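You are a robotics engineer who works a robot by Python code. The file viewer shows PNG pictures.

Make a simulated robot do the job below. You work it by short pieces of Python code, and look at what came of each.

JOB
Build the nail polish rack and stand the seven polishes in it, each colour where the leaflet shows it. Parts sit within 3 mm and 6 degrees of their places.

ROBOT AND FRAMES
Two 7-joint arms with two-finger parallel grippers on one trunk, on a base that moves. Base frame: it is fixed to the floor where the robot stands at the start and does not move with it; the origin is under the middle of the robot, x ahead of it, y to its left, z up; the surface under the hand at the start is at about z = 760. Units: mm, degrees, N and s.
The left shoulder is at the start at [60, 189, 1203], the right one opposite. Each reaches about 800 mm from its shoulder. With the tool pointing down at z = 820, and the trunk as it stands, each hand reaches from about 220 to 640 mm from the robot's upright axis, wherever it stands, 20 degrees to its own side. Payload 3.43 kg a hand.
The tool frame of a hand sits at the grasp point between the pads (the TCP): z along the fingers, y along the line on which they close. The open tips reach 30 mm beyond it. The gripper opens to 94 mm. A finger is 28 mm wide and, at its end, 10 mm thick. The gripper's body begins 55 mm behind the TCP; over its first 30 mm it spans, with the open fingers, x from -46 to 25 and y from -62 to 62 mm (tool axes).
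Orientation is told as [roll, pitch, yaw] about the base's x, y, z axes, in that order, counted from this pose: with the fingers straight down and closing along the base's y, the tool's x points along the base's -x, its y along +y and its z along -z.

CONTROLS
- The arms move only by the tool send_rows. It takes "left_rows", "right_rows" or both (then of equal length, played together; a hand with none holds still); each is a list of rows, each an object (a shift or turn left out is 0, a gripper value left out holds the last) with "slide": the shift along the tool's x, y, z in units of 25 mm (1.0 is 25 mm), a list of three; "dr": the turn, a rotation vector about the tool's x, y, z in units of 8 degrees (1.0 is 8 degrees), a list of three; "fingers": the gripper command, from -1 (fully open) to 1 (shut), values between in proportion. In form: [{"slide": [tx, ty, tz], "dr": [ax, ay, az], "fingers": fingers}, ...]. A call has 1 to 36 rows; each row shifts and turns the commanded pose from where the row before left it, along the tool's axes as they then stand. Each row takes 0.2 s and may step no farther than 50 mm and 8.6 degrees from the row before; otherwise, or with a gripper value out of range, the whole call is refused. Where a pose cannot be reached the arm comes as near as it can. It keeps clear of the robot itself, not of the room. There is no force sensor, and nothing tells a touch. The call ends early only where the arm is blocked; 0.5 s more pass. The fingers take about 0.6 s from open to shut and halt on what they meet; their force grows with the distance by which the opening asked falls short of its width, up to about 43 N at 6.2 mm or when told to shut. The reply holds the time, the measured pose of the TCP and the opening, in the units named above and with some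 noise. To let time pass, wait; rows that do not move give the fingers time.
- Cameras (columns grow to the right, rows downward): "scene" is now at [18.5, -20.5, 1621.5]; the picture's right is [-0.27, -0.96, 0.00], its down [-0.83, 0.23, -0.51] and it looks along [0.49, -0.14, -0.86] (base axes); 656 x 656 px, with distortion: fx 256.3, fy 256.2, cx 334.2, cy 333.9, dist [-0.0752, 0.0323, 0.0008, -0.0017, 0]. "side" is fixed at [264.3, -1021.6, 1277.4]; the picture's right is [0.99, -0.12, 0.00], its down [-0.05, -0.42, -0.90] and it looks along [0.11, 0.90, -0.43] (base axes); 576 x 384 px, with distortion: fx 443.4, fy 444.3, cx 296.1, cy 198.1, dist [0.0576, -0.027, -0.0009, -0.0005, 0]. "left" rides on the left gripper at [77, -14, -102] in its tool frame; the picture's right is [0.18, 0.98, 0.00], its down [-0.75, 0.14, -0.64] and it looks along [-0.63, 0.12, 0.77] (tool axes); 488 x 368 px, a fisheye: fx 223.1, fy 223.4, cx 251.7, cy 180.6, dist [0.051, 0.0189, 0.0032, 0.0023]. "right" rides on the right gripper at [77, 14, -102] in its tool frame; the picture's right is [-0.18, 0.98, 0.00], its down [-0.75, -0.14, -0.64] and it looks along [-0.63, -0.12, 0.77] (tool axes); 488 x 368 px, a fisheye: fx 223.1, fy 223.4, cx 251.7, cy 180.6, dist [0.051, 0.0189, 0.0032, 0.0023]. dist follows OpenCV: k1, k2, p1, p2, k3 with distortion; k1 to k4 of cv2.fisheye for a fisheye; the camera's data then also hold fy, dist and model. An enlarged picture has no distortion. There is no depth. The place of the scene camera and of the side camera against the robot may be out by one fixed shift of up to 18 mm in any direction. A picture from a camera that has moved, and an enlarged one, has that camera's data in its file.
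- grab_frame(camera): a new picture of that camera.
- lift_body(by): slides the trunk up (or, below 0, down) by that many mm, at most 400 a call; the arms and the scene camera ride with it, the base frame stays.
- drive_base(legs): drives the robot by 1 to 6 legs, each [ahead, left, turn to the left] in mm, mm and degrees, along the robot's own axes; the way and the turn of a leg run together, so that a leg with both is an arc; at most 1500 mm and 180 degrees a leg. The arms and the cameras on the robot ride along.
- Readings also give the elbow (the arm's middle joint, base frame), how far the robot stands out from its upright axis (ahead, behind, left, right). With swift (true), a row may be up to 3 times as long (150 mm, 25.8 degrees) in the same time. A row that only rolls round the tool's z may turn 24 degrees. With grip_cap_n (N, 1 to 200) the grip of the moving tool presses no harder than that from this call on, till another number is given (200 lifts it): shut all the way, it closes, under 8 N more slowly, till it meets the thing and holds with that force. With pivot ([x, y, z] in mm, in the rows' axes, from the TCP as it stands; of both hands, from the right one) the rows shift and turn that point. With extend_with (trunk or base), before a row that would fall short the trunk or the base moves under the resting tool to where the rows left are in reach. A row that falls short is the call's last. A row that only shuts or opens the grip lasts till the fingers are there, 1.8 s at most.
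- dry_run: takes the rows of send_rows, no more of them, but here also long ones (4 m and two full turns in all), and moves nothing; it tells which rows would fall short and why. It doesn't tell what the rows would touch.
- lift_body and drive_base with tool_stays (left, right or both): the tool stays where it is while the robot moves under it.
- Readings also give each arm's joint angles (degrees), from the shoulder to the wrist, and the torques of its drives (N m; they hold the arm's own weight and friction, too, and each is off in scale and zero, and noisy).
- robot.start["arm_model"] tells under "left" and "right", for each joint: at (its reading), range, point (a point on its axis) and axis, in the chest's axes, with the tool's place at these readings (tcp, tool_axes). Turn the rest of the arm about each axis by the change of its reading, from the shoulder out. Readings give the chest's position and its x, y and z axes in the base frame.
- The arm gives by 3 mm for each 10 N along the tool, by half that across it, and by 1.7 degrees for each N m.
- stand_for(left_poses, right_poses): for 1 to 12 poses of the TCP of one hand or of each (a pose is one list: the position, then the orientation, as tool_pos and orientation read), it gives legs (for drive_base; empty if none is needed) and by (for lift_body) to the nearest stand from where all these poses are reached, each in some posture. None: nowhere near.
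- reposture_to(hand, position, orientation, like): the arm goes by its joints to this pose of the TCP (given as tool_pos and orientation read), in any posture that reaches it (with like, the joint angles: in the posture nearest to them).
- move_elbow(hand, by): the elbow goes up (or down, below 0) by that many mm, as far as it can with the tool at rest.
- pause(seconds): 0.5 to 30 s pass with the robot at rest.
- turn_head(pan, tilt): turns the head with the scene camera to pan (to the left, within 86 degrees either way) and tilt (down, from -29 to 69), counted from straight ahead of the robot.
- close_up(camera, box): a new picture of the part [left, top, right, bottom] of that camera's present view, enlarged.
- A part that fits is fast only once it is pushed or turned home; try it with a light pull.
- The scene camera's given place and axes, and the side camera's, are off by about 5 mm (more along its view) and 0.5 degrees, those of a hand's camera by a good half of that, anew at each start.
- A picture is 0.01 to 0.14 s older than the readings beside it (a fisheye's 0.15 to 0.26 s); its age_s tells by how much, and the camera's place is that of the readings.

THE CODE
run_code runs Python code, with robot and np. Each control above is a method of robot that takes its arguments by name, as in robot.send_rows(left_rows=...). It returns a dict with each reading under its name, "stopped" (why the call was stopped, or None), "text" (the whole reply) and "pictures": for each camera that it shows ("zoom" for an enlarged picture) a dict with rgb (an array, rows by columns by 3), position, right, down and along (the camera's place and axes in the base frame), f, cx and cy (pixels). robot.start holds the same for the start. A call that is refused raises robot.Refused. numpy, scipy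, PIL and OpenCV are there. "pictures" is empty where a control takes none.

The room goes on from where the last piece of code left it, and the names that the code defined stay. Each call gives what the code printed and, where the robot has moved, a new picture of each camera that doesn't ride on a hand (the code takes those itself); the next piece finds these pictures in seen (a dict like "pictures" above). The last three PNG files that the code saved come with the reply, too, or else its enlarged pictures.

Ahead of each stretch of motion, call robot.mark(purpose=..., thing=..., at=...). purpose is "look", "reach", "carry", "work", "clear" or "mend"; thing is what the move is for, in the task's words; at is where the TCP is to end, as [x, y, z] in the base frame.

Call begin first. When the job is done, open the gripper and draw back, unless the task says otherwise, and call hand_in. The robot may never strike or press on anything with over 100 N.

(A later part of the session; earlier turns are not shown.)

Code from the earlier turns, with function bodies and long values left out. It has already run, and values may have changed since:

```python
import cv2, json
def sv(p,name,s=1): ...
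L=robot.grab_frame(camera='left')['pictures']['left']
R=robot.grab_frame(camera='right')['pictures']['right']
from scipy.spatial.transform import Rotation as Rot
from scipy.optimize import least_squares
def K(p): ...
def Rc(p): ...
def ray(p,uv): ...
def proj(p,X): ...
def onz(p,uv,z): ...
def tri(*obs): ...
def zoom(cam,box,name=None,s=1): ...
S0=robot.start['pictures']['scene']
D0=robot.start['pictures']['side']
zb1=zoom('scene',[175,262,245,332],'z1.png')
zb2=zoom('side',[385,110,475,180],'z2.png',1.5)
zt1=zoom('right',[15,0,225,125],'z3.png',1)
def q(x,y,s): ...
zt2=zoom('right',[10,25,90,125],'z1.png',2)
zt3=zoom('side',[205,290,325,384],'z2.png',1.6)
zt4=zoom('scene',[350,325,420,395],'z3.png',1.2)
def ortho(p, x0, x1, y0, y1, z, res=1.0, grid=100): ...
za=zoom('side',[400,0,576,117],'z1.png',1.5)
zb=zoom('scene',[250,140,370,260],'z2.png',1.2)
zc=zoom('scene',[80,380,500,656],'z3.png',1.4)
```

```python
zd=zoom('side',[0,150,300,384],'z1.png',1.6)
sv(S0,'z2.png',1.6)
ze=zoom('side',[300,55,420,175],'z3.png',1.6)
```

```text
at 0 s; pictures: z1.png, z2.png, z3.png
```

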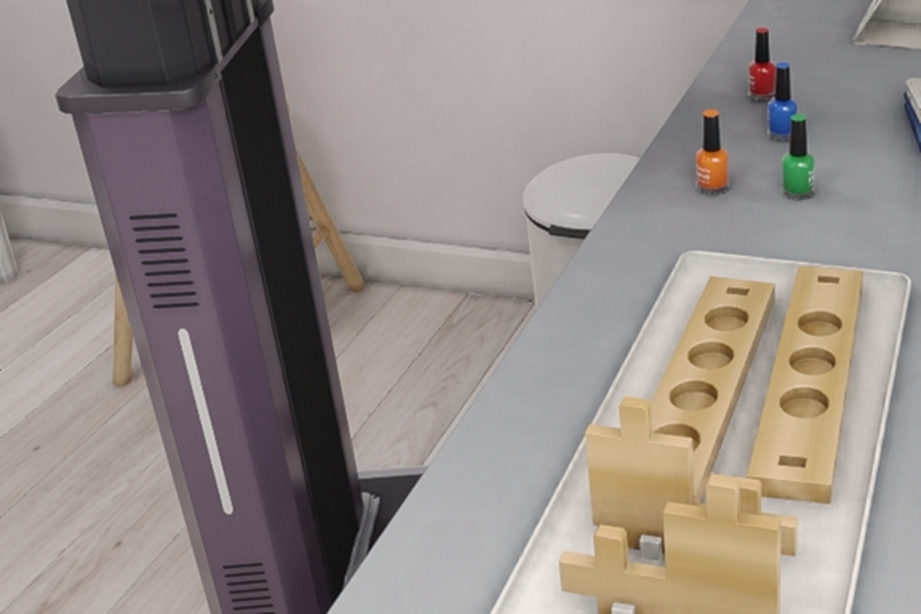

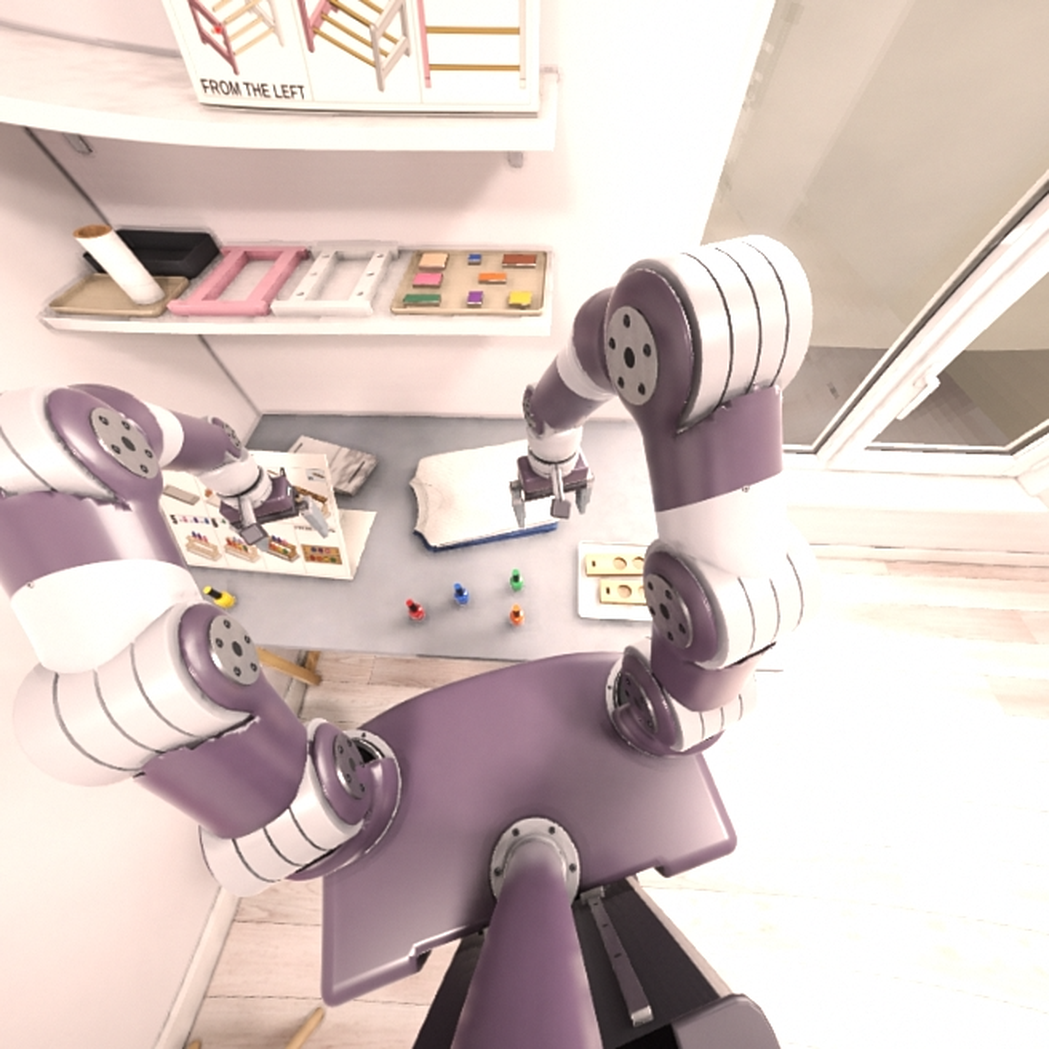

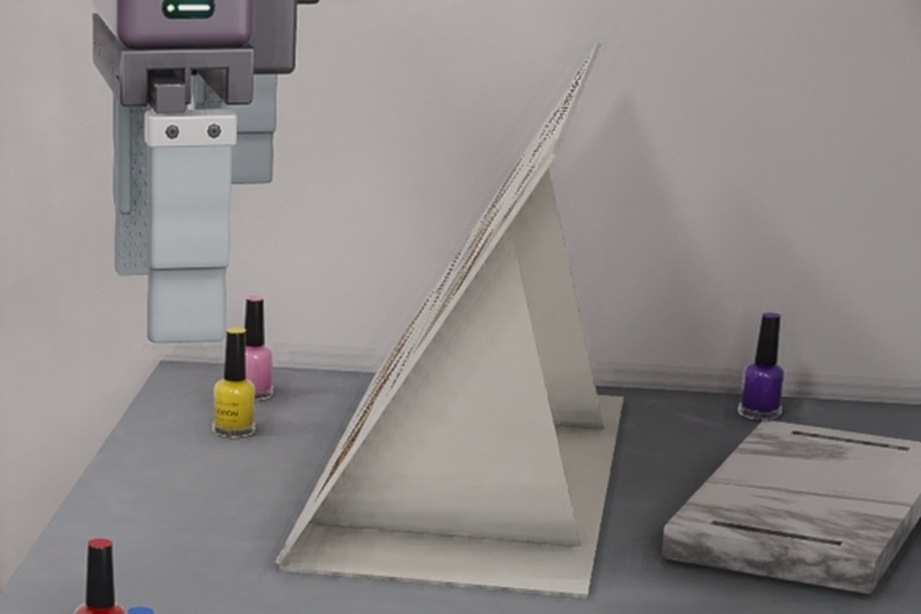

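```python
# desk direction from the front edge & back wall in the right-hand / side / scene pictures
e1=onz(zt1,(0,79),760); e2=onz(zt1,(480,185),760); e3=onz(L,(442,137),760); e4=onz(L,(290,0),760)
print(e1,e2,e3,e4)
d=e3-e1; TH=np.degrees(np.arctan2(-d[0],d[1])); print('desk yaw',TH)
U=np.array([np.cos(np.radians(TH)),np.sin(np.radians(TH)),0]); V=np.array([-U[1],U[0],0]); Z=np.array([0,0,1.])
MD=np.array([U,V,Z])
def uvz(X): return np.array(X)@MD.T
def xyz(W): return np.array(W,float)@MD
print(uvz([e1,e2,e3,e4]))
X,r=tri((za,q(259,170,1.5)),(zb,q(606,467,1.2))); print('shelf corner bottom',X,uvz(X),r)
X,r=tri((za,q(263,113,1.5)),(zb,q(608,430,1.2))); print('shelf corner top',X,uvz(X),r)
X,r=tri((za,q(123,50,1.5)),(S0,q(50,330,1.6))); print('shelf left corner bottom',X,uvz(X),r)
X,r=tri((ze,q(553,157,1.6)),(zb1,(270,216))); print('leaflet top right',X,uvz(X),r); LT=X
X=onz(ze,q(599,43,1.6),LT[2]); print('leaflet top left',X,uvz(X))
for n,p_ in [('foot near right',(278,570)),('foot far right',(587,596)),('foot far left',(622,397)),('purple',(761,408)),('yellow',(234,428)),('pink',(253,392)),('desk corner',(160,361))]:
    X=onz(ze,q(*p_,1.6),762); print(n,X,uvz(X))
for n,p_ in [('FL',[995.2,395.1,785.7]),('FR',[855.5,194.5,785.3]),('NR',[750.2,266.8,786.9])]: print(n,uvz(p_))
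print('stool legs',uvz(onz(zd,q(122,383,1.6),0)),uvz(onz(zd,q(356,289,1.6),0)),uvz(onz(zc,q(265,803,1.4),0)),uvz(onz(zc,q(110,830,1.4),0)))
print('wooden leg near desk',uvz(onz(zc,q(262,355,1.4),0)))
for zz in (250,300,350,400): print('bin',zz,uvz(onz(zd,q(523,200,1.6),zz)),uvz(onz(zd,q(570,228,1.6),zz)),uvz(onz(L,q(775,57,2),zz)))
print('wall corner',uvz(onz(S0,q(262,414,1.6),760)))
```

```text
[  62.5 -559.2  760. ] [ 197.4 -153.3  760. ] [506.6 746.8 760. ] [361.1 324.6 760. ]
desk yaw -18.77852115104841
[[ 239.2 -509.3  760. ]
 [ 236.3  -81.6  760. ]
 [ 239.2  870.1  760. ]
 [ 237.4  423.6  760. ]]
shelf corner bottom [ 638.3 -220.7 1199.1] [ 675.4   -3.5 1199.1] [0.8, 0.8]
shelf corner top [ 636.7 -220.5 1217.8] [ 673.8   -3.8 1217.8] [1.3, 1.3]
shelf left corner bottom [ 921.4  638.6 1195.1] [ 666.8  901.2 1195.1] [5.7, 5.7]
leaflet top right [ 650.1  230.  1022.4] [ 541.4  427.  1022.4] [2.8, 2.8]
leaflet top left [ 807.   640.5 1022.4] [ 557.9  866.2 1022.4]
foot near right [514.8 289.6 762. ] [394.2 439.9 762. ]
foot far right [692.7 224.2 762. ] [583.6 435.2 762. ]
foot far left [842.  619.4 762. ] [597.7 857.5 762. ]
purple [937.4 579.3 762. ] [701.1 850.2 762. ]
yellow [534.  578.4 762. ] [319.3 719.5 762. ]
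pink [563.1 666.5 762. ] [318.6 812.3 762. ]
desk corner [503.1 760.2 762. ] [231.6 881.6 762. ]
FL [815.  694.4 785.7]
FR [747.4 459.5 785.3]
NR [624.4 494.1 786.9]
stool legs [-885.9  510.5    0. ] [-642.5  866.1    0. ] [-580.9  544.2    0. ] [-634.4  843.5    0. ]
wooden leg near desk [280.3 841.9   0. ]
bin 250 [-260.7  853.6  250. ] [-140.6  775.7  250. ] [ 15.8 837.  250. ]
bin 300 [-219.8  769.1  300. ] [-105.5  695.   300. ] [ 31.5 812.  300. ]
bin 350 [-178.9  684.6  350. ] [-70.5 614.4 350. ] [ 47.1 786.9 350. ]
bin 400 [-138.1  600.1  400. ] [-35.5 533.7 400. ] [ 62.7 761.9 400. ]
wall corner [920.  874.8 760. ]
at 0 s; pictures: none, as the robot has not moved
```

```python
zf=zoom('left',[250,0,470,100],'z1.png',2)
zg=zoom('right',[150,0,400,60],'z2.png',2)
zh=zoom('side',[0,0,260,260],'z3.png',2)
```

```text
at 0 s; pictures: z1.png, z2.png, z3.png
```

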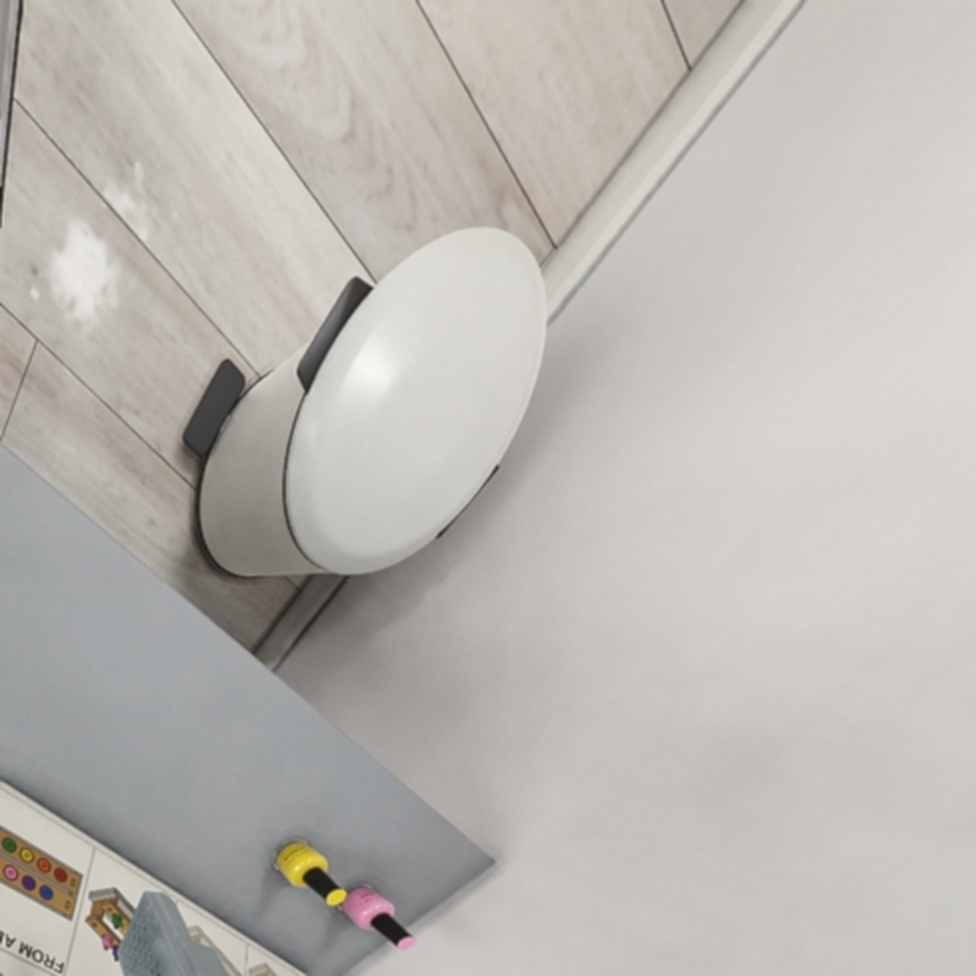

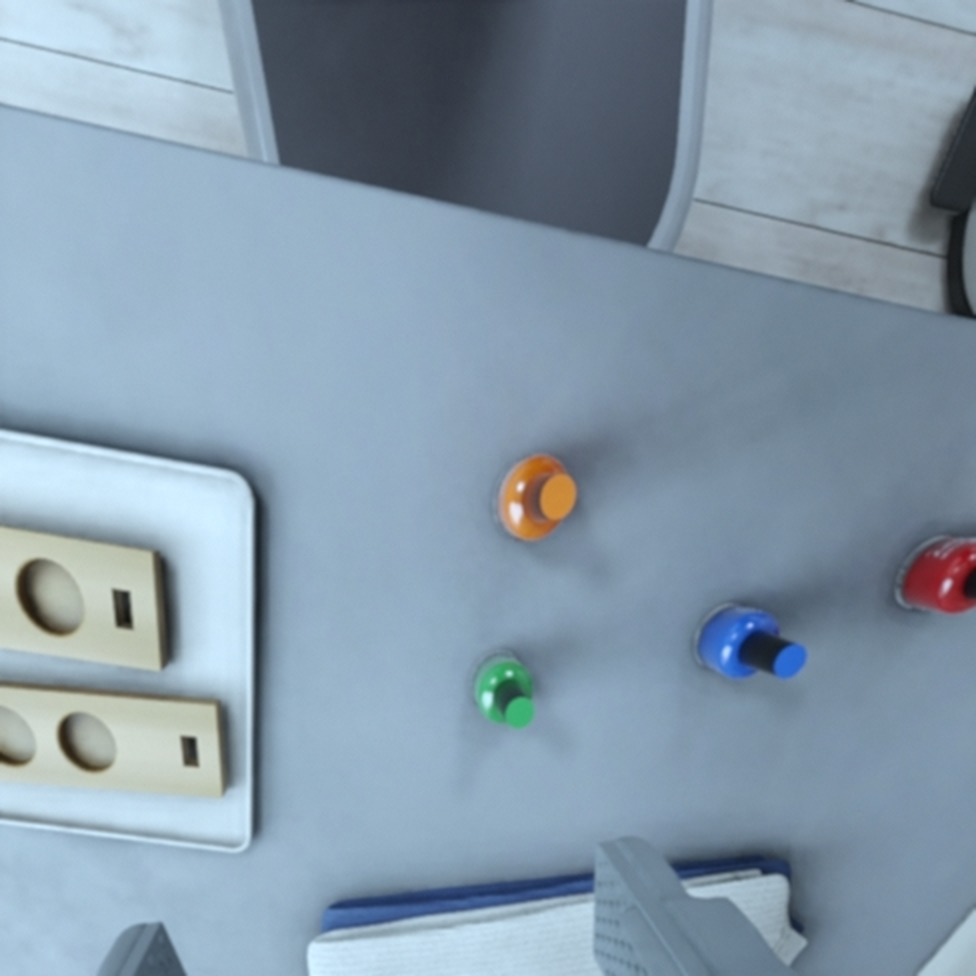

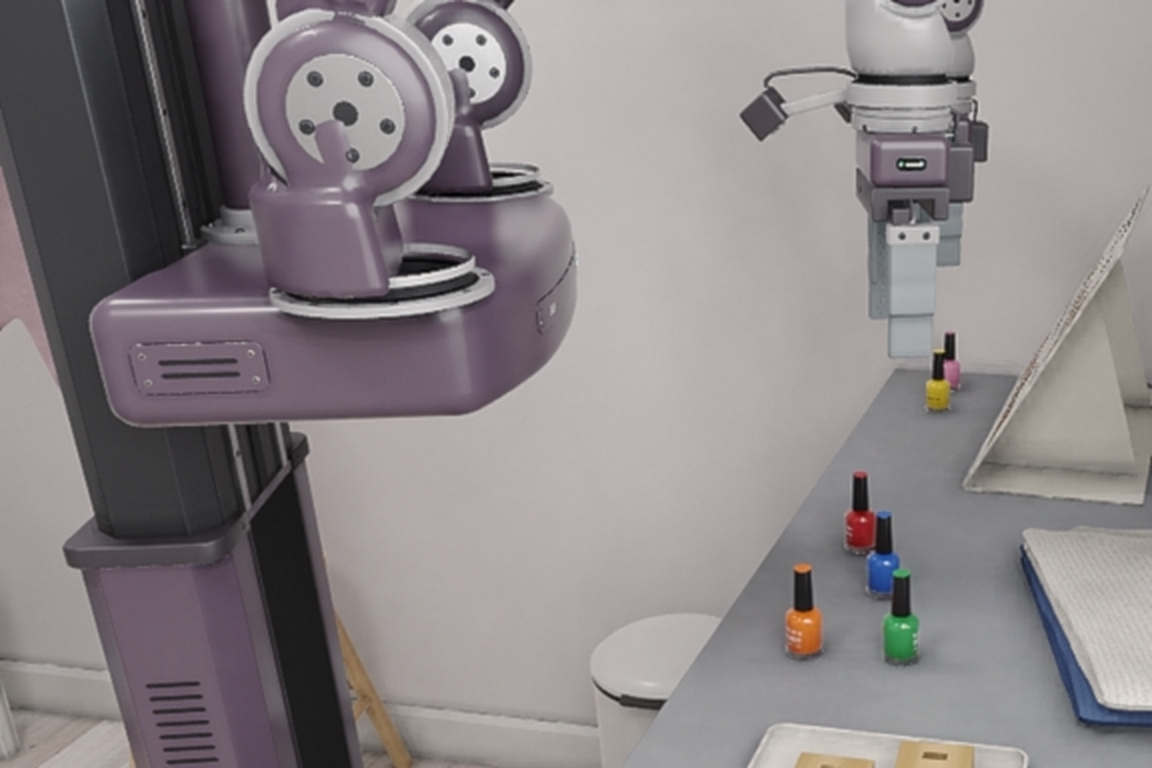

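```python
X,r=tri((zf,q(330,335,2)),(zd,q(568,232,1.6))); print('bin handle',uvz(X),r); zb_=X[2]
print('pedal',uvz(onz(zf,[q(228,360,2),q(184,440,2)],20)))
print('bin foot',uvz(onz(zf,[q(205,460,2),q(196,520,2),q(235,573,2)],0)))
print('lid',uvz(onz(zf,[q(490,228,2),q(546,320,2),q(470,500,2),q(340,574,2),q(286,480,2),q(380,283,2)],zb_)))
for zz in (150,200,250,300):
    print('base',zz,onz(zg,[q(220,0,2),q(250,158,2),q(712,0,2),q(700,170,2),q(672,250,2)],zz)[:,:2].tolist(), onz(zd,[q(360,472,1.6),q(425,467,1.6)],zz)[:,:2])
def ony(p,uv,y):
    d=ray(p,uv);o=p['position'];return o+d*(y-o[1])/d[1]
print('chest',[ony(zh,q(*p_,2),-240) for p_ in [(92,315),(125,424),(470,413)]],[ony(zh,q(*p_,2),0) for p_ in [(577,270),(560,350)]])
print('column',[ony(zh,q(*p_,2),-100) for p_ in [(65,550),(225,560),(235,570),(280,760)]],[ony(zh,q(*p_,2),100) for p_ in [(305,440),(300,465),(358,760)]])
print('shoulder r',[ony(zh,q(*p_,2),-220) for p_ in [(245,100),(455,105)]])
print('wrist',[ony(zh,q(*p_,2),-148) for p_ in [(847,30),(950,30),(740,115),(765,140),(765,70),(860,100),(895,357),(935,357)]])
print('chest top view',onz(zc,[q(268,790,1.4),q(830,580,1.4),q(600,315,1.4),q(450,345,1.4),q(320,415,1.4),q(780,455,1.4)],1100))
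```

```text
bin handle [-55.  582.7 360.7] [5.6, 5.6]
pedal [[-108.2  552.8   20. ]
 [ -15.9  551.3   20. ]]
bin foot [[-22.1 601.    0. ]
 [ 38.6 640.1   0. ]
 [ 55.2 756.2   0. ]]
lid [[-162.5  661.3  360.7]
 [-162.8  767.4  360.7]
 [ -54.4  836.   360.7]
 [  64.9  760.1  360.7]
 [  42.7  629.3  360.7]
 [ -93.1  598.9  360.7]]
base 150 [[-59.93687113920976, -208.54393198548763], [26.42715850394967, -208.781985527987], [21.11731221525571, 222.1493105322777], [115.12294161184079, 224.04756152754135], [162.22748577043743, 202.36000174912562]] [[-160.4  309.7]
 [ -72.4  309.1]]
base 200 [[-42.0369066172467, -204.92516582575792], [40.123266442815066, -205.15163187105617], [35.07188229823589, 204.8036470523187], [124.50169250690305, 206.60949875848263], [169.31337528706334, 185.97760291009104]] [[-141.6  250.6]
 [ -57.5  250.1]]
base 250 [[-24.136942095283644, -201.30639966602817], [53.81937438168043, -201.52127821412535], [49.02645238121602, 187.4579835723597], [133.88044340196532, 189.17143598942403], [176.39926480368925, 169.59520407105651]] [[-122.8  191.6]
 [ -42.5  191.1]]
base 300 [[-6.23697757332053, -197.68763350629843], [67.51548232054583, -197.8909245571945], [62.98102246419617, 170.1123200924007], [143.25919429702756, 171.73337322036537], [183.48515432031513, 153.212805232022]] [[-103.9  132.5]
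 [ -27.6  132.1]]
chest [array([ -84.1, -240. , 1097.9]), array([ -81.3, -240. , 1034.1]), array([ 113.5, -240. , 1033.1])] [array([ 159.5,    0. , 1066.6]), array([ 140.8,    0. , 1005.8])]
column [array([-204.4, -100. ,  899.6]), array([ -98.9, -100. ,  886.1]), array([ -93.6, -100. ,  877.9]), array([ -92.4, -100. ,  715.6])] [array([-91.2, 100. , 908.4]), array([-99.2, 100. , 886.2]), array([-99.5, 100. , 588.2])]
shoulder r [array([  13.4, -220. , 1208.4]), array([ 124.3, -220. , 1204.6])]
wrist [array([ 350.5, -148. , 1238.7]), array([ 414.4, -148. , 1238.4]), array([ 283.2, -148. , 1190.3]), array([ 298.1, -148. , 1175.2]), array([ 299.6, -148. , 1216.3]), array([ 358.3, -148. , 1198.2]), array([ 381.2, -148. , 1033. ]), array([ 408.8, -148. , 1032.1])]
chest top view [[-102.4  210.  1100. ]
 [-104.2 -207.5 1100. ]
 [ 135.9  -99.8 1100. ]
 [ 147.1   44.1 1100. ]
 [ 119.1  164.4 1100. ]
 [ -17.5 -210.5 1100. ]]
at 0 s; pictures: none, as the robot has not moved
```

```python
zA=zoom('right',[10,38,72,112],'z1.png',2)
zB=zoom('side',[210,296,310,384],'z2.png',2)
zC=zoom('right',[60,25,205,110],'z3.png',2)
for z_ in (zA,zB,zC): print({a:b for a,b in z_.items() if a!='rgb'})
```

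```text
{'position': array([ 307.8, -134.2, 1177.2]), 'right': array([ 0.2,  1. , -0. ]), 'down': array([ 0.8, -0.1,  0.6]), 'along': array([ 0.6, -0.1, -0.8]), 'f': 277.5, 'cx': 594.8, 'cy': 594.8, 'age_s': 0.211}
{'position': array([  264.3, -1021.6,  1277.4]), 'right': array([ 1. , -0.1,  0. ]), 'down': array([-0.1, -0.4, -0.9]), 'along': array([ 0.1,  0.9, -0.4]), 'f': 1961.5, 'cx': 446.6, 'cy': -430.4, 'age_s': 0.082}
{'position': array([ 307.8, -134.2, 1177.2]), 'right': array([ 0.2,  1. , -0. ]), 'down': array([ 0.8, -0.1,  0.6]), 'along': array([ 0.6, -0.1, -0.8]), 'f': 461.6, 'cx': 588.6, 'cy': 558.4, 'age_s': 0.211}
at 0 s; pictures: z1.png, z2.png, z3.png
```

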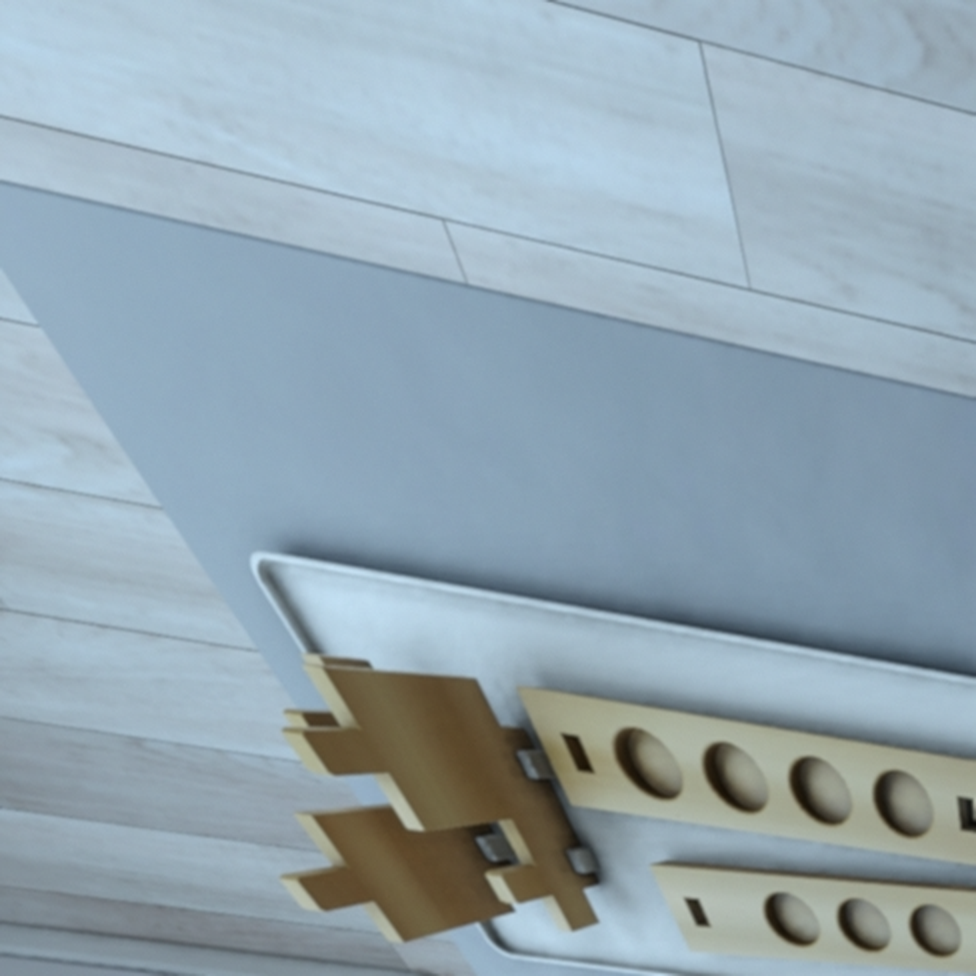

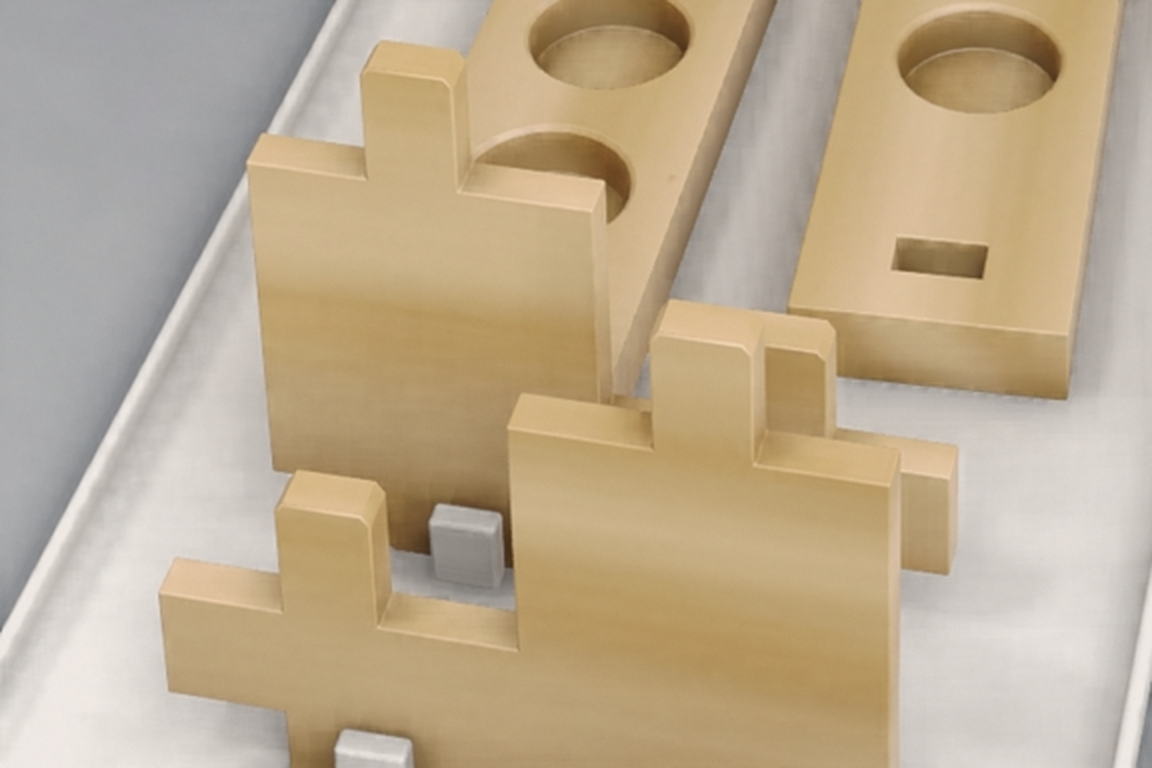

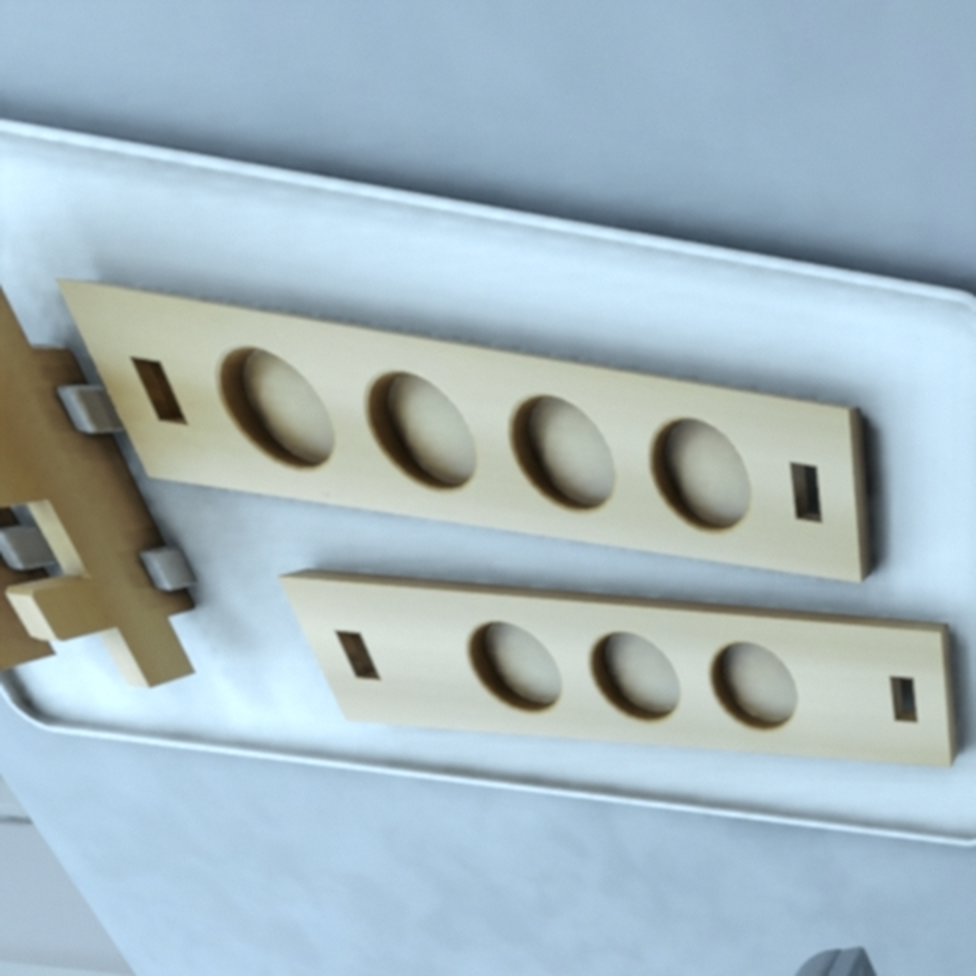

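```python
zD=zoom('scene',[245,335,340,410],'z1.png',1.5)
zE=zoom('side',[245,155,365,235],'z2.png',2)
zF=zoom('side',[240,240,350,315],'z3.png',2)
```

```text
at 0 s; pictures: z1.png, z2.png, z3.png
```

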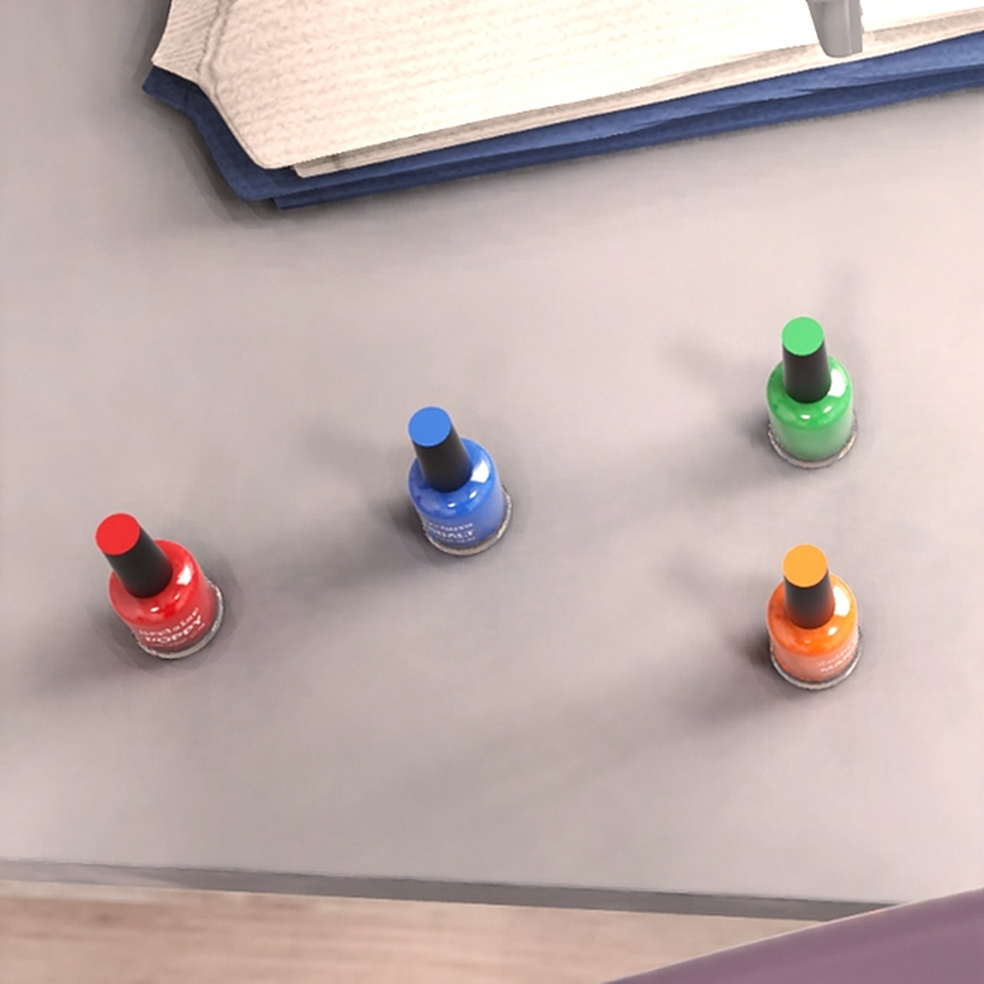

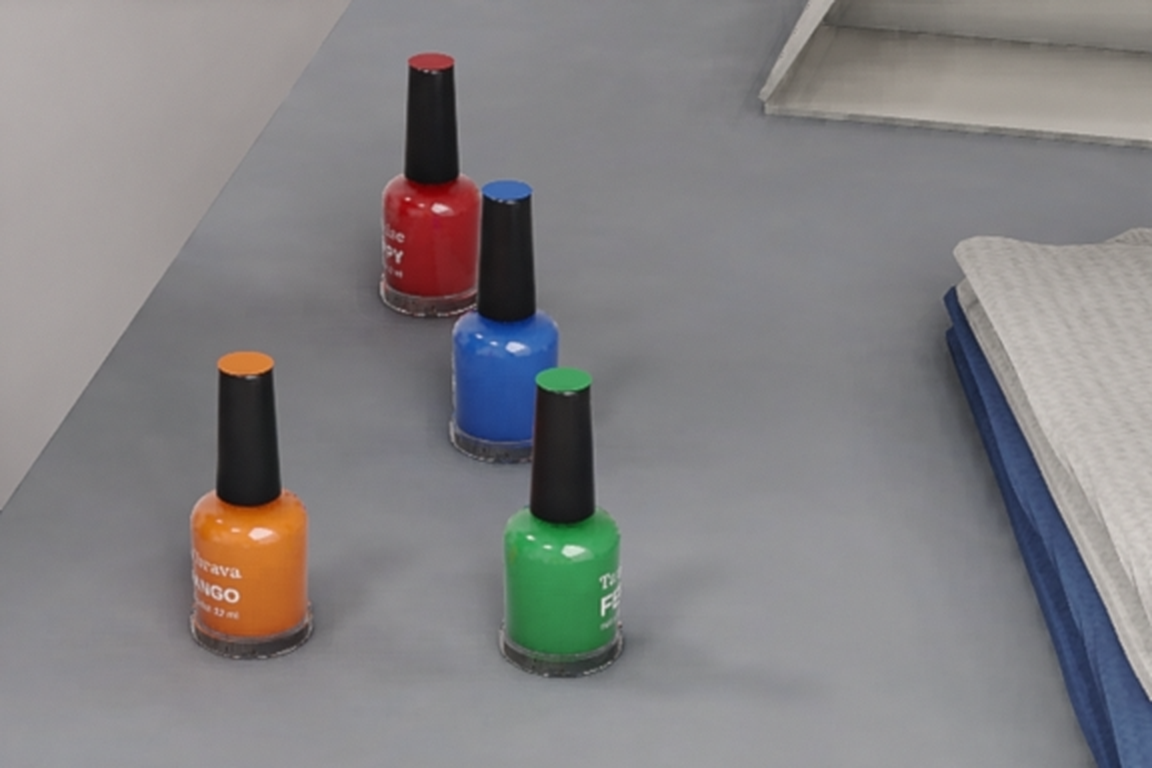

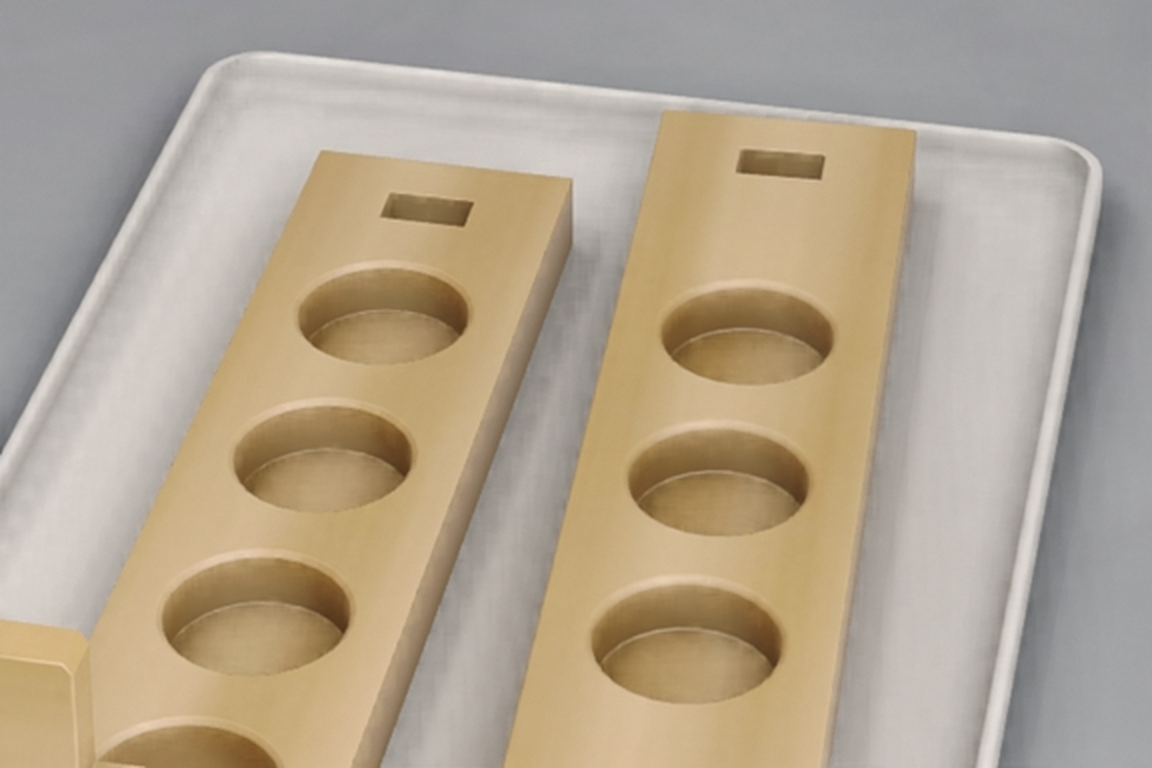

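```python
zG=zoom('right',[275,5,440,90],'z1.png',2)
zH=zoom('right',[400,95,488,245],'z2.png',2)
zI=zoom('left',[20,0,200,40],'z3.png',2)
```

```text
at 0 s; pictures: z1.png, z2.png, z3.png
```

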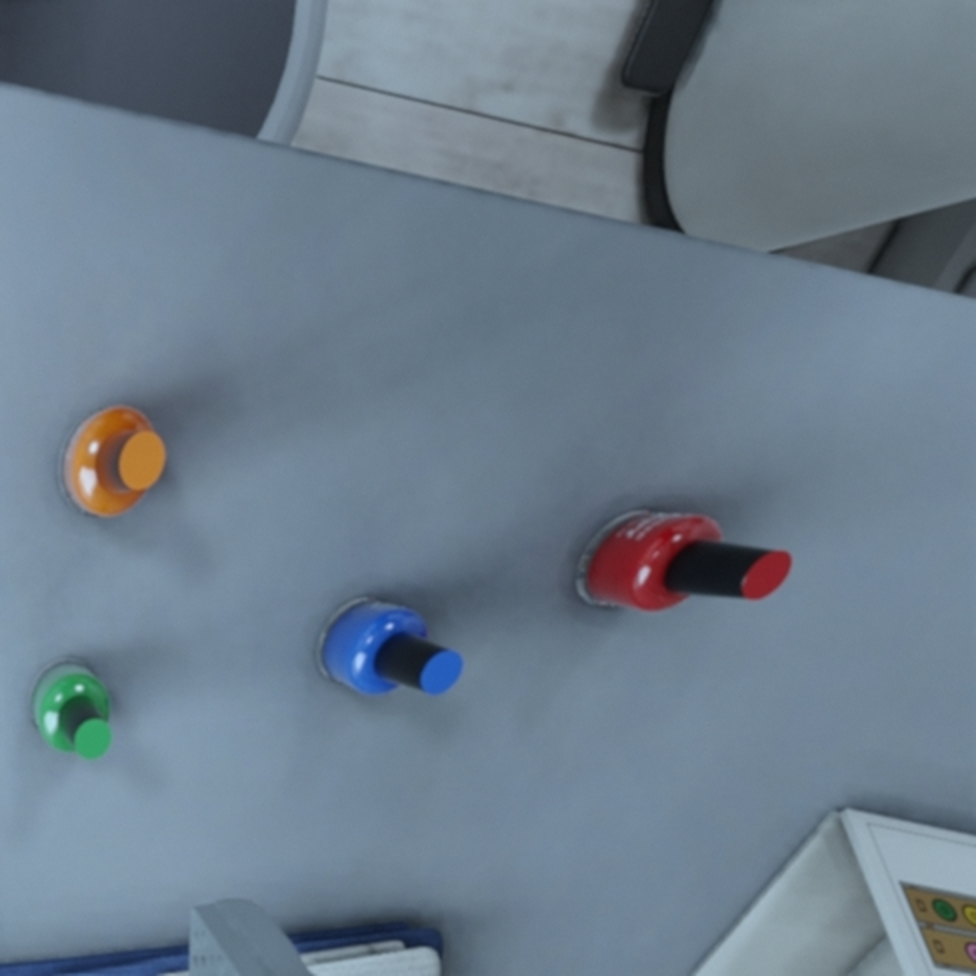

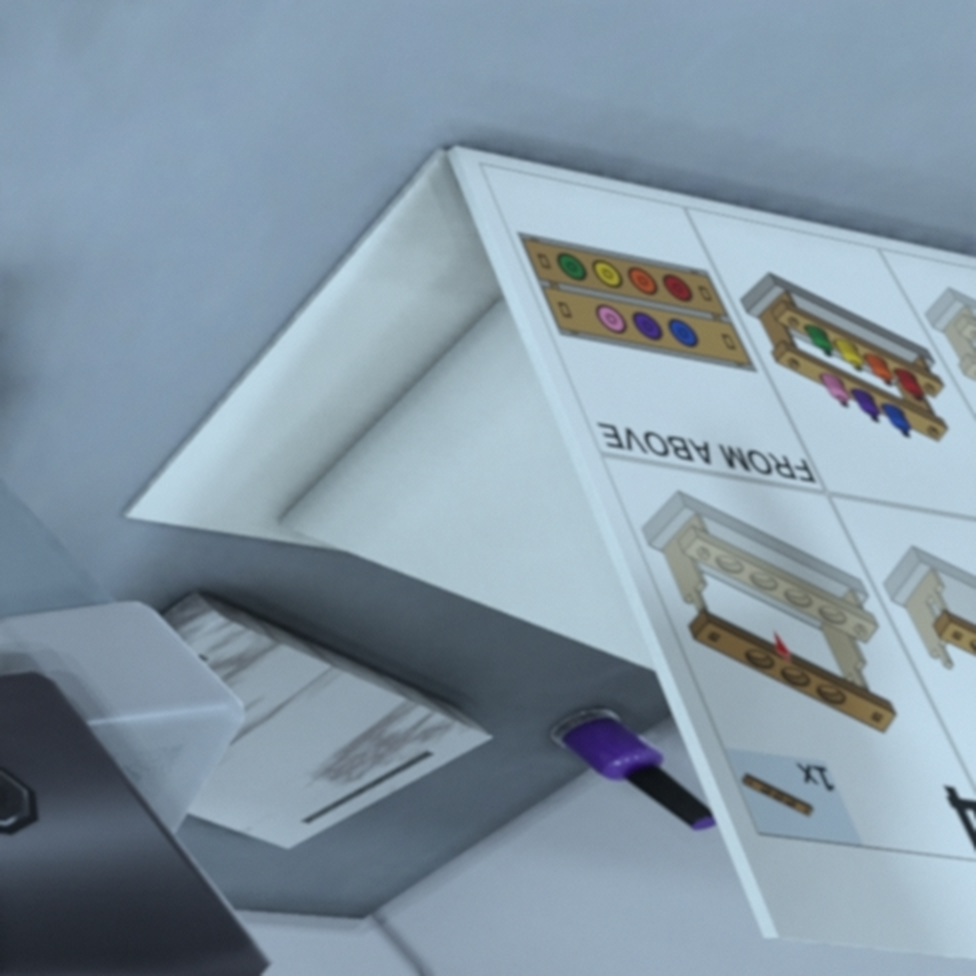

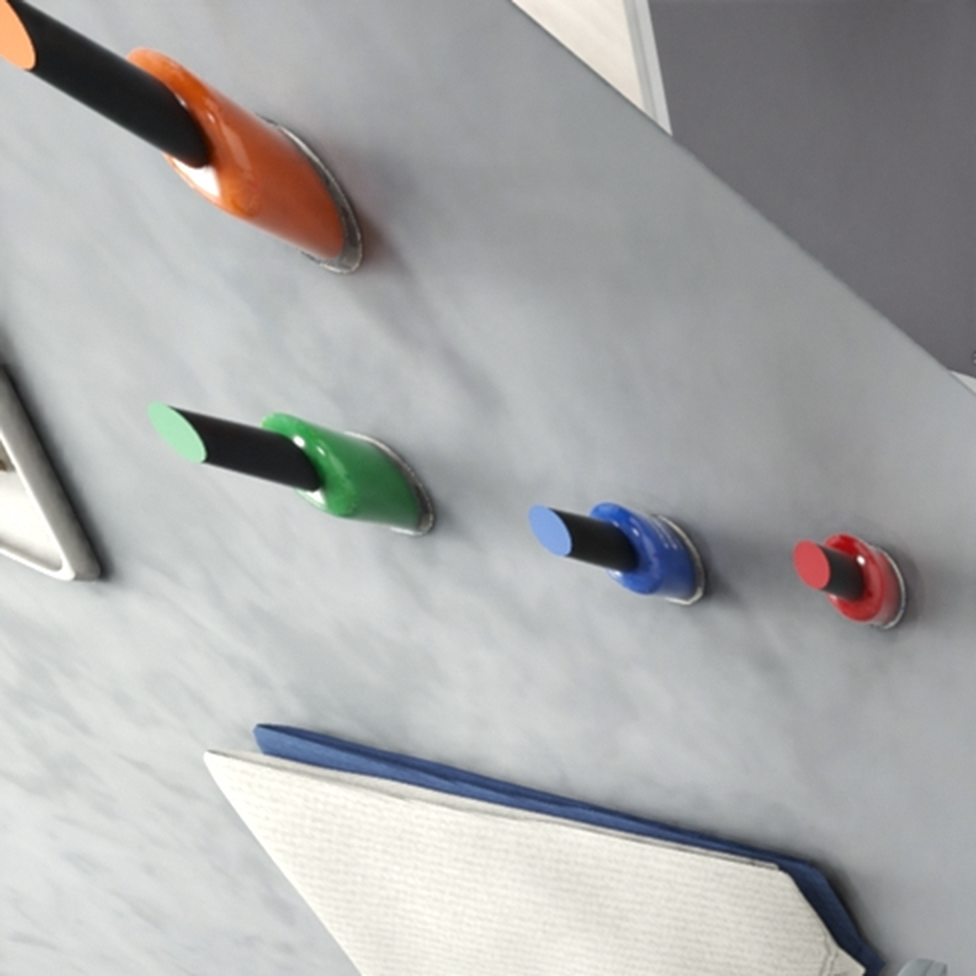

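```python
CAL={c:np.zeros(6) for c in ('scene','side','left','right')}
def cor(p,cam=None,c=None):
    cam=cam or p['cam']; c=CAL[cam] if c is None else c
    R0=Rc(p); R1=R0@Rot.from_rotvec(np.radians(c[3:])).as_matrix()
    o=dict(p); o['position']=np.array(p['position'],float)+R0@c[:3]; o['right'],o['down'],o['along']=R1.T
    return o
for z_ in (S0,zb1,zt4,zb,zc,zD): z_['cam']='scene'
for z_ in (D0,zb2,zt3,za,zd,ze,zh,zB,zE,zF): z_['cam']='side'
for z_ in (R,zt1,zt2,zg,zA,zC,zG,zH): z_['cam']='right'
for z_ in (L,zf,zI): z_['cam']='left'
P0={
'red':[(zD,q(118,535,1.5)),(zE,q(431,62,2)),(zG,q(766,574,2)),(zI,q(812,565,2))],
'blue':[(zD,q(430,427,1.5)),(zE,q(507,190,2)),(zG,q(441,672,2)),(zI,q(550,531,2))],
'green':[(zD,q(803,337,1.5)),(zE,q(564,379,2)),(zG,q(92,738,2)),(zI,q(177,433,2))],
'orange':[(zD,q(805,566,1.5)),(zE,q(246,363,2)),(zG,q(142,460,2))],
'yellow':[(ze,q(235,330,1.6)),(zf,q(336,896,2))],
'pink':[(ze,q(255,298,1.6)),(zf,q(406,941,2))],
'purple':[(zb2,q(357,55,1.5)),(zH,q(704,824,2))],
'bFL':[(zb1,(131,105)),(zb2,q(644,265,1.5)),(zH,q(288,848,2))],
'bFR':[(zb1,(560,227)),(zb2,q(523,449,1.5))],
'bNR':[(zb1,(415,428)),(zb2,q(187,390,1.5))],
'bNL':[(zb2,q(344,224,1.5)),(zH,q(492,738,2))],
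'bNRb':[(zb1,(431,456)),(zb2,q(181,444,1.5))],
'bFRb':[(zb1,(577,257)),(zb2,q(517,501,1.5))],
'wshelf':[(za,q(259,170,1.5)),(zb,q(606,467,1.2))],
'leafTR':[(ze,q(553,157,1.6)),(zb1,(270,216)),(zH,q(776,938,2))],
'leafFoot':[(ze,q(587,592,1.6)),(zb1,(565,541)),(zH,q(124,516,2))],
's4NL':[(zt4,q(279,569,1.2)),(zF,q(321,151,2)),(zC,q(850,406,2))],
's4FL':[(zt4,q(282,419,1.2)),(zF,q(572,179,2)),(zC,q(864,581,2))],
's3NL':[(zt4,q(187,378,1.2)),(zF,q(664,111,2)),(zC,q(944,631,2))],
's3FL':[(zt4,q(180,239,1.2)),(zF,q(916,130,2)),(zC,q(952,767,2))],
's3NR':[(zB,q(789,308,2)),(zC,q(279,576,2))],
's3FR':[(zB,q(1067,334,2)),(zC,q(347,719,2))],
's4mL':[(zt4,q(337,495,1.2)),(zF,q(427,210,2)),(zC,q(806,492,2))],
's3mL':[(zt4,q(235,306,1.2)),(zF,q(781,165,2)),(zC,q(904,699,2))],
's3mR':[(zB,q(940,258,2)),(zC,q(357,655,2))],
'AhiN':[(zB,q(248,164,2)),(zA,q(304,663,2))],
'AhiF':[(zB,q(604,181,2)),(zA,q(424,831,2))],
'AloF':[(zB,q(958,447,2)),(zA,q(572,931,2))],
'BhiN':[(zB,q(509,430,2)),(zA,q(297,815,2))],
'BhiF':[(zB,q(899,451,2)),(zA,q(403,941,2))],
}
def bundle(P,prior={'scene':(10,.5),'side':(10,.5),'left':(2.5,.3),'right':(2.5,.3)},sig=0.8):
    names=list(P); cams=list(prior)
    X0=np.array([tri(*[(cor(p),uv) for p,uv in P[n]])[0] for n in names])
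    def f(x):
        C={c:x[6*i:6*i+6] for i,c in enumerate(cams)}; X=x[6*len(cams):].reshape(-1,3); r=[];cache={}
        for n,Xi in zip(names,X):
            for p,uv in P[n]:
                if id(p) not in cache: cache[id(p)]=cor(p,c=C.get(p['cam']))
                r+=list((proj(cache[id(p)],Xi)-uv)/sig)
        for c in cams: r+=list(C[c][:3]/prior[c][0])+list(C[c][3:]/prior[c][1])
        return np.array(r)
    s=least_squares(f,np.r_[np.concatenate([CAL[c] for c in cams]),X0.ravel()],loss='soft_l1')
    for i,c in enumerate(cams): CAL[c]=s.x[6*i:6*i+6]
    return dict(zip(names,s.x[6*len(cams):].reshape(-1,3))),s
PT,s=bundle(P0)
np.set_printoptions(precision=2)
print(CAL)
for n in PT: print(n,PT[n],uvz(PT[n]),[np.round(proj(cor(p),PT[n])-uv,1).tolist() for p,uv in P0[n]])
```

```text
{'scene': array([-0.95, -0.63,  5.06,  0.38, -0.21,  0.14]), 'side': array([-2.09, -2.68, -6.4 , -0.27,  0.12, -0.1 ]), 'left': array([ 0.43,  0.16, -3.64,  0.11, -0.04, -0.12]), 'right': array([ 0.24, -0.21,  3.95,  0.12, -0.06,  0.13])}
red [388.47 144.5  836.03] [321.28 261.86 836.03] [[0.1, -0.3], [0.2, 0.1], [0.1, -0.1], [0.2, -0.4]]
blue [398.12  42.92 836.6 ] [363.11 168.8  836.6 ] [[0.1, -0.3], [0.0, 0.1], [0.1, -0.4], [0.0, 0.0]]
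green [396.53 -80.94 836.97] [401.48  51.01 836.97] [[-0.0, -0.3], [-0.3, 0.3], [0.4, -0.1], [-0.2, 0.3]]
orange [319.36 -62.01 836.91] [322.33  44.09 836.91] [[0.0, -0.2], [0.1, 0.1], [0.1, -0.2]]
yellow [531.48 559.91 836.58] [322.95 701.19 836.58] [[0.2, -0.1], [0.1, -0.2]]
pink [560.35 645.91 836.39] [322.6  791.91 836.39] [[-0.2, 0.1], [-0.1, 0.3]]
purple [930.65 556.4  835.86] [702.   826.37 835.86] [[-0.0, 0.1], [0.0, 0.2]]
bFL [1004.13  398.55  784.38] [822.39 700.57 784.38] [[-0.1, 0.1], [-0.1, 0.1], [-0.3, 0.6]]
bFR [863.19 196.99 784.14] [753.83 464.38 784.14] [[0.0, 0.2], [0.2, -0.2]]
bNR [757.02 269.19 785.43] [630.07 498.56 785.43] [[-0.0, -0.2], [-0.2, 0.2]]
bNL [899.61 473.82 782.77] [699.2  738.19 782.77] [[0.1, -0.2], [-0.1, -0.6]]
bNRb [757.95 270.58 762.73] [630.5  500.17 762.73] [[0.1, 0.6], [0.6, -0.4]]
bFRb [862.97 195.85 763.17] [753.98 463.23 763.17] [[-0.1, -0.8], [-0.6, 0.5]]
wshelf [ 640.75 -218.51 1200.9 ] [ 676.98   -0.61 1200.9 ] [[0.1, -0.1], [-0.0, 0.2]]
leafTR [ 652.93  230.44 1024.54] [ 543.99  428.36 1024.54] [[-0.3, -2.2], [-0.2, 0.1], [-0.5, -0.1]]
leafFoot [691.07 213.52 765.04] [585.54 424.62 765.04] [[-0.0, 0.5], [0.2, 0.0], [1.0, 0.4]]
s4NL [ 304.73 -244.68  780.59] [ 367.27 -133.56  780.59] [[1.4, 1.7], [0.3, -0.4], [1.9, 1.0]]
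s4FL [ 353.32 -262.78  781.65] [ 419.1  -135.06  781.65] [[-0.6, -0.2], [-0.1, 0.1], [-1.7, -0.0]]
s3NL [ 375.38 -238.51  780.85] [ 432.18 -104.98  780.85] [[0.0, 0.5], [0.4, -0.2], [-0.3, 0.1]]
s3FL [ 424.64 -253.09  781.62] [ 483.51 -102.93  781.62] [[-0.4, -0.6], [-0.3, 0.2], [-0.6, -0.4]]
s3NR [ 311.32 -473.82  782.22] [ 447.28 -348.38  782.22] [[0.0, -0.0], [-0.0, -0.0]]
s3FR [ 360.48 -486.93  782.63] [ 498.04 -344.97  782.63] [[-0.0, 0.0], [0.0, 0.1]]
s4mL [ 323.68 -270.53  781.76] [ 393.53 -151.94  781.76] [[-0.0, -0.2], [-0.1, 0.1], [0.0, -0.1]]
s3mL [ 395.66 -262.35  781.55] [ 459.06 -121.01  781.55] [[0.1, 0.2], [0.2, -0.1], [0.1, -0.1]]
s3mR [ 340.29 -464.83  783.01] [ 471.8  -330.54  783.01] [[-0.0, 0.0], [0.0, 0.0]]
AhiN [ 218.78 -501.85  848.19] [ 368.68 -404.71  848.19] [[-0.3, -0.0], [0.1, 0.6]]
AhiF [ 277.37 -513.98  848.92] [ 428.06 -397.33  848.92] [[0.1, 0.0], [-0.1, -0.3]]
AloF [ 334.03 -533.11  802.92] [ 487.86 -397.2   802.92] [[-0.1, 0.0], [0.1, 0.4]]
BhiN [ 259.95 -568.12  848.3 ] [ 429.  -454.2  848.3] [[0.3, 0.0], [-0.1, -0.9]]
BhiF [ 318.09 -580.33  849.11] [ 487.98 -447.04  849.11] [[-0.2, 0.0], [0.1, 0.6]]
at 0 s; pictures: none, as the robot has not moved
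```

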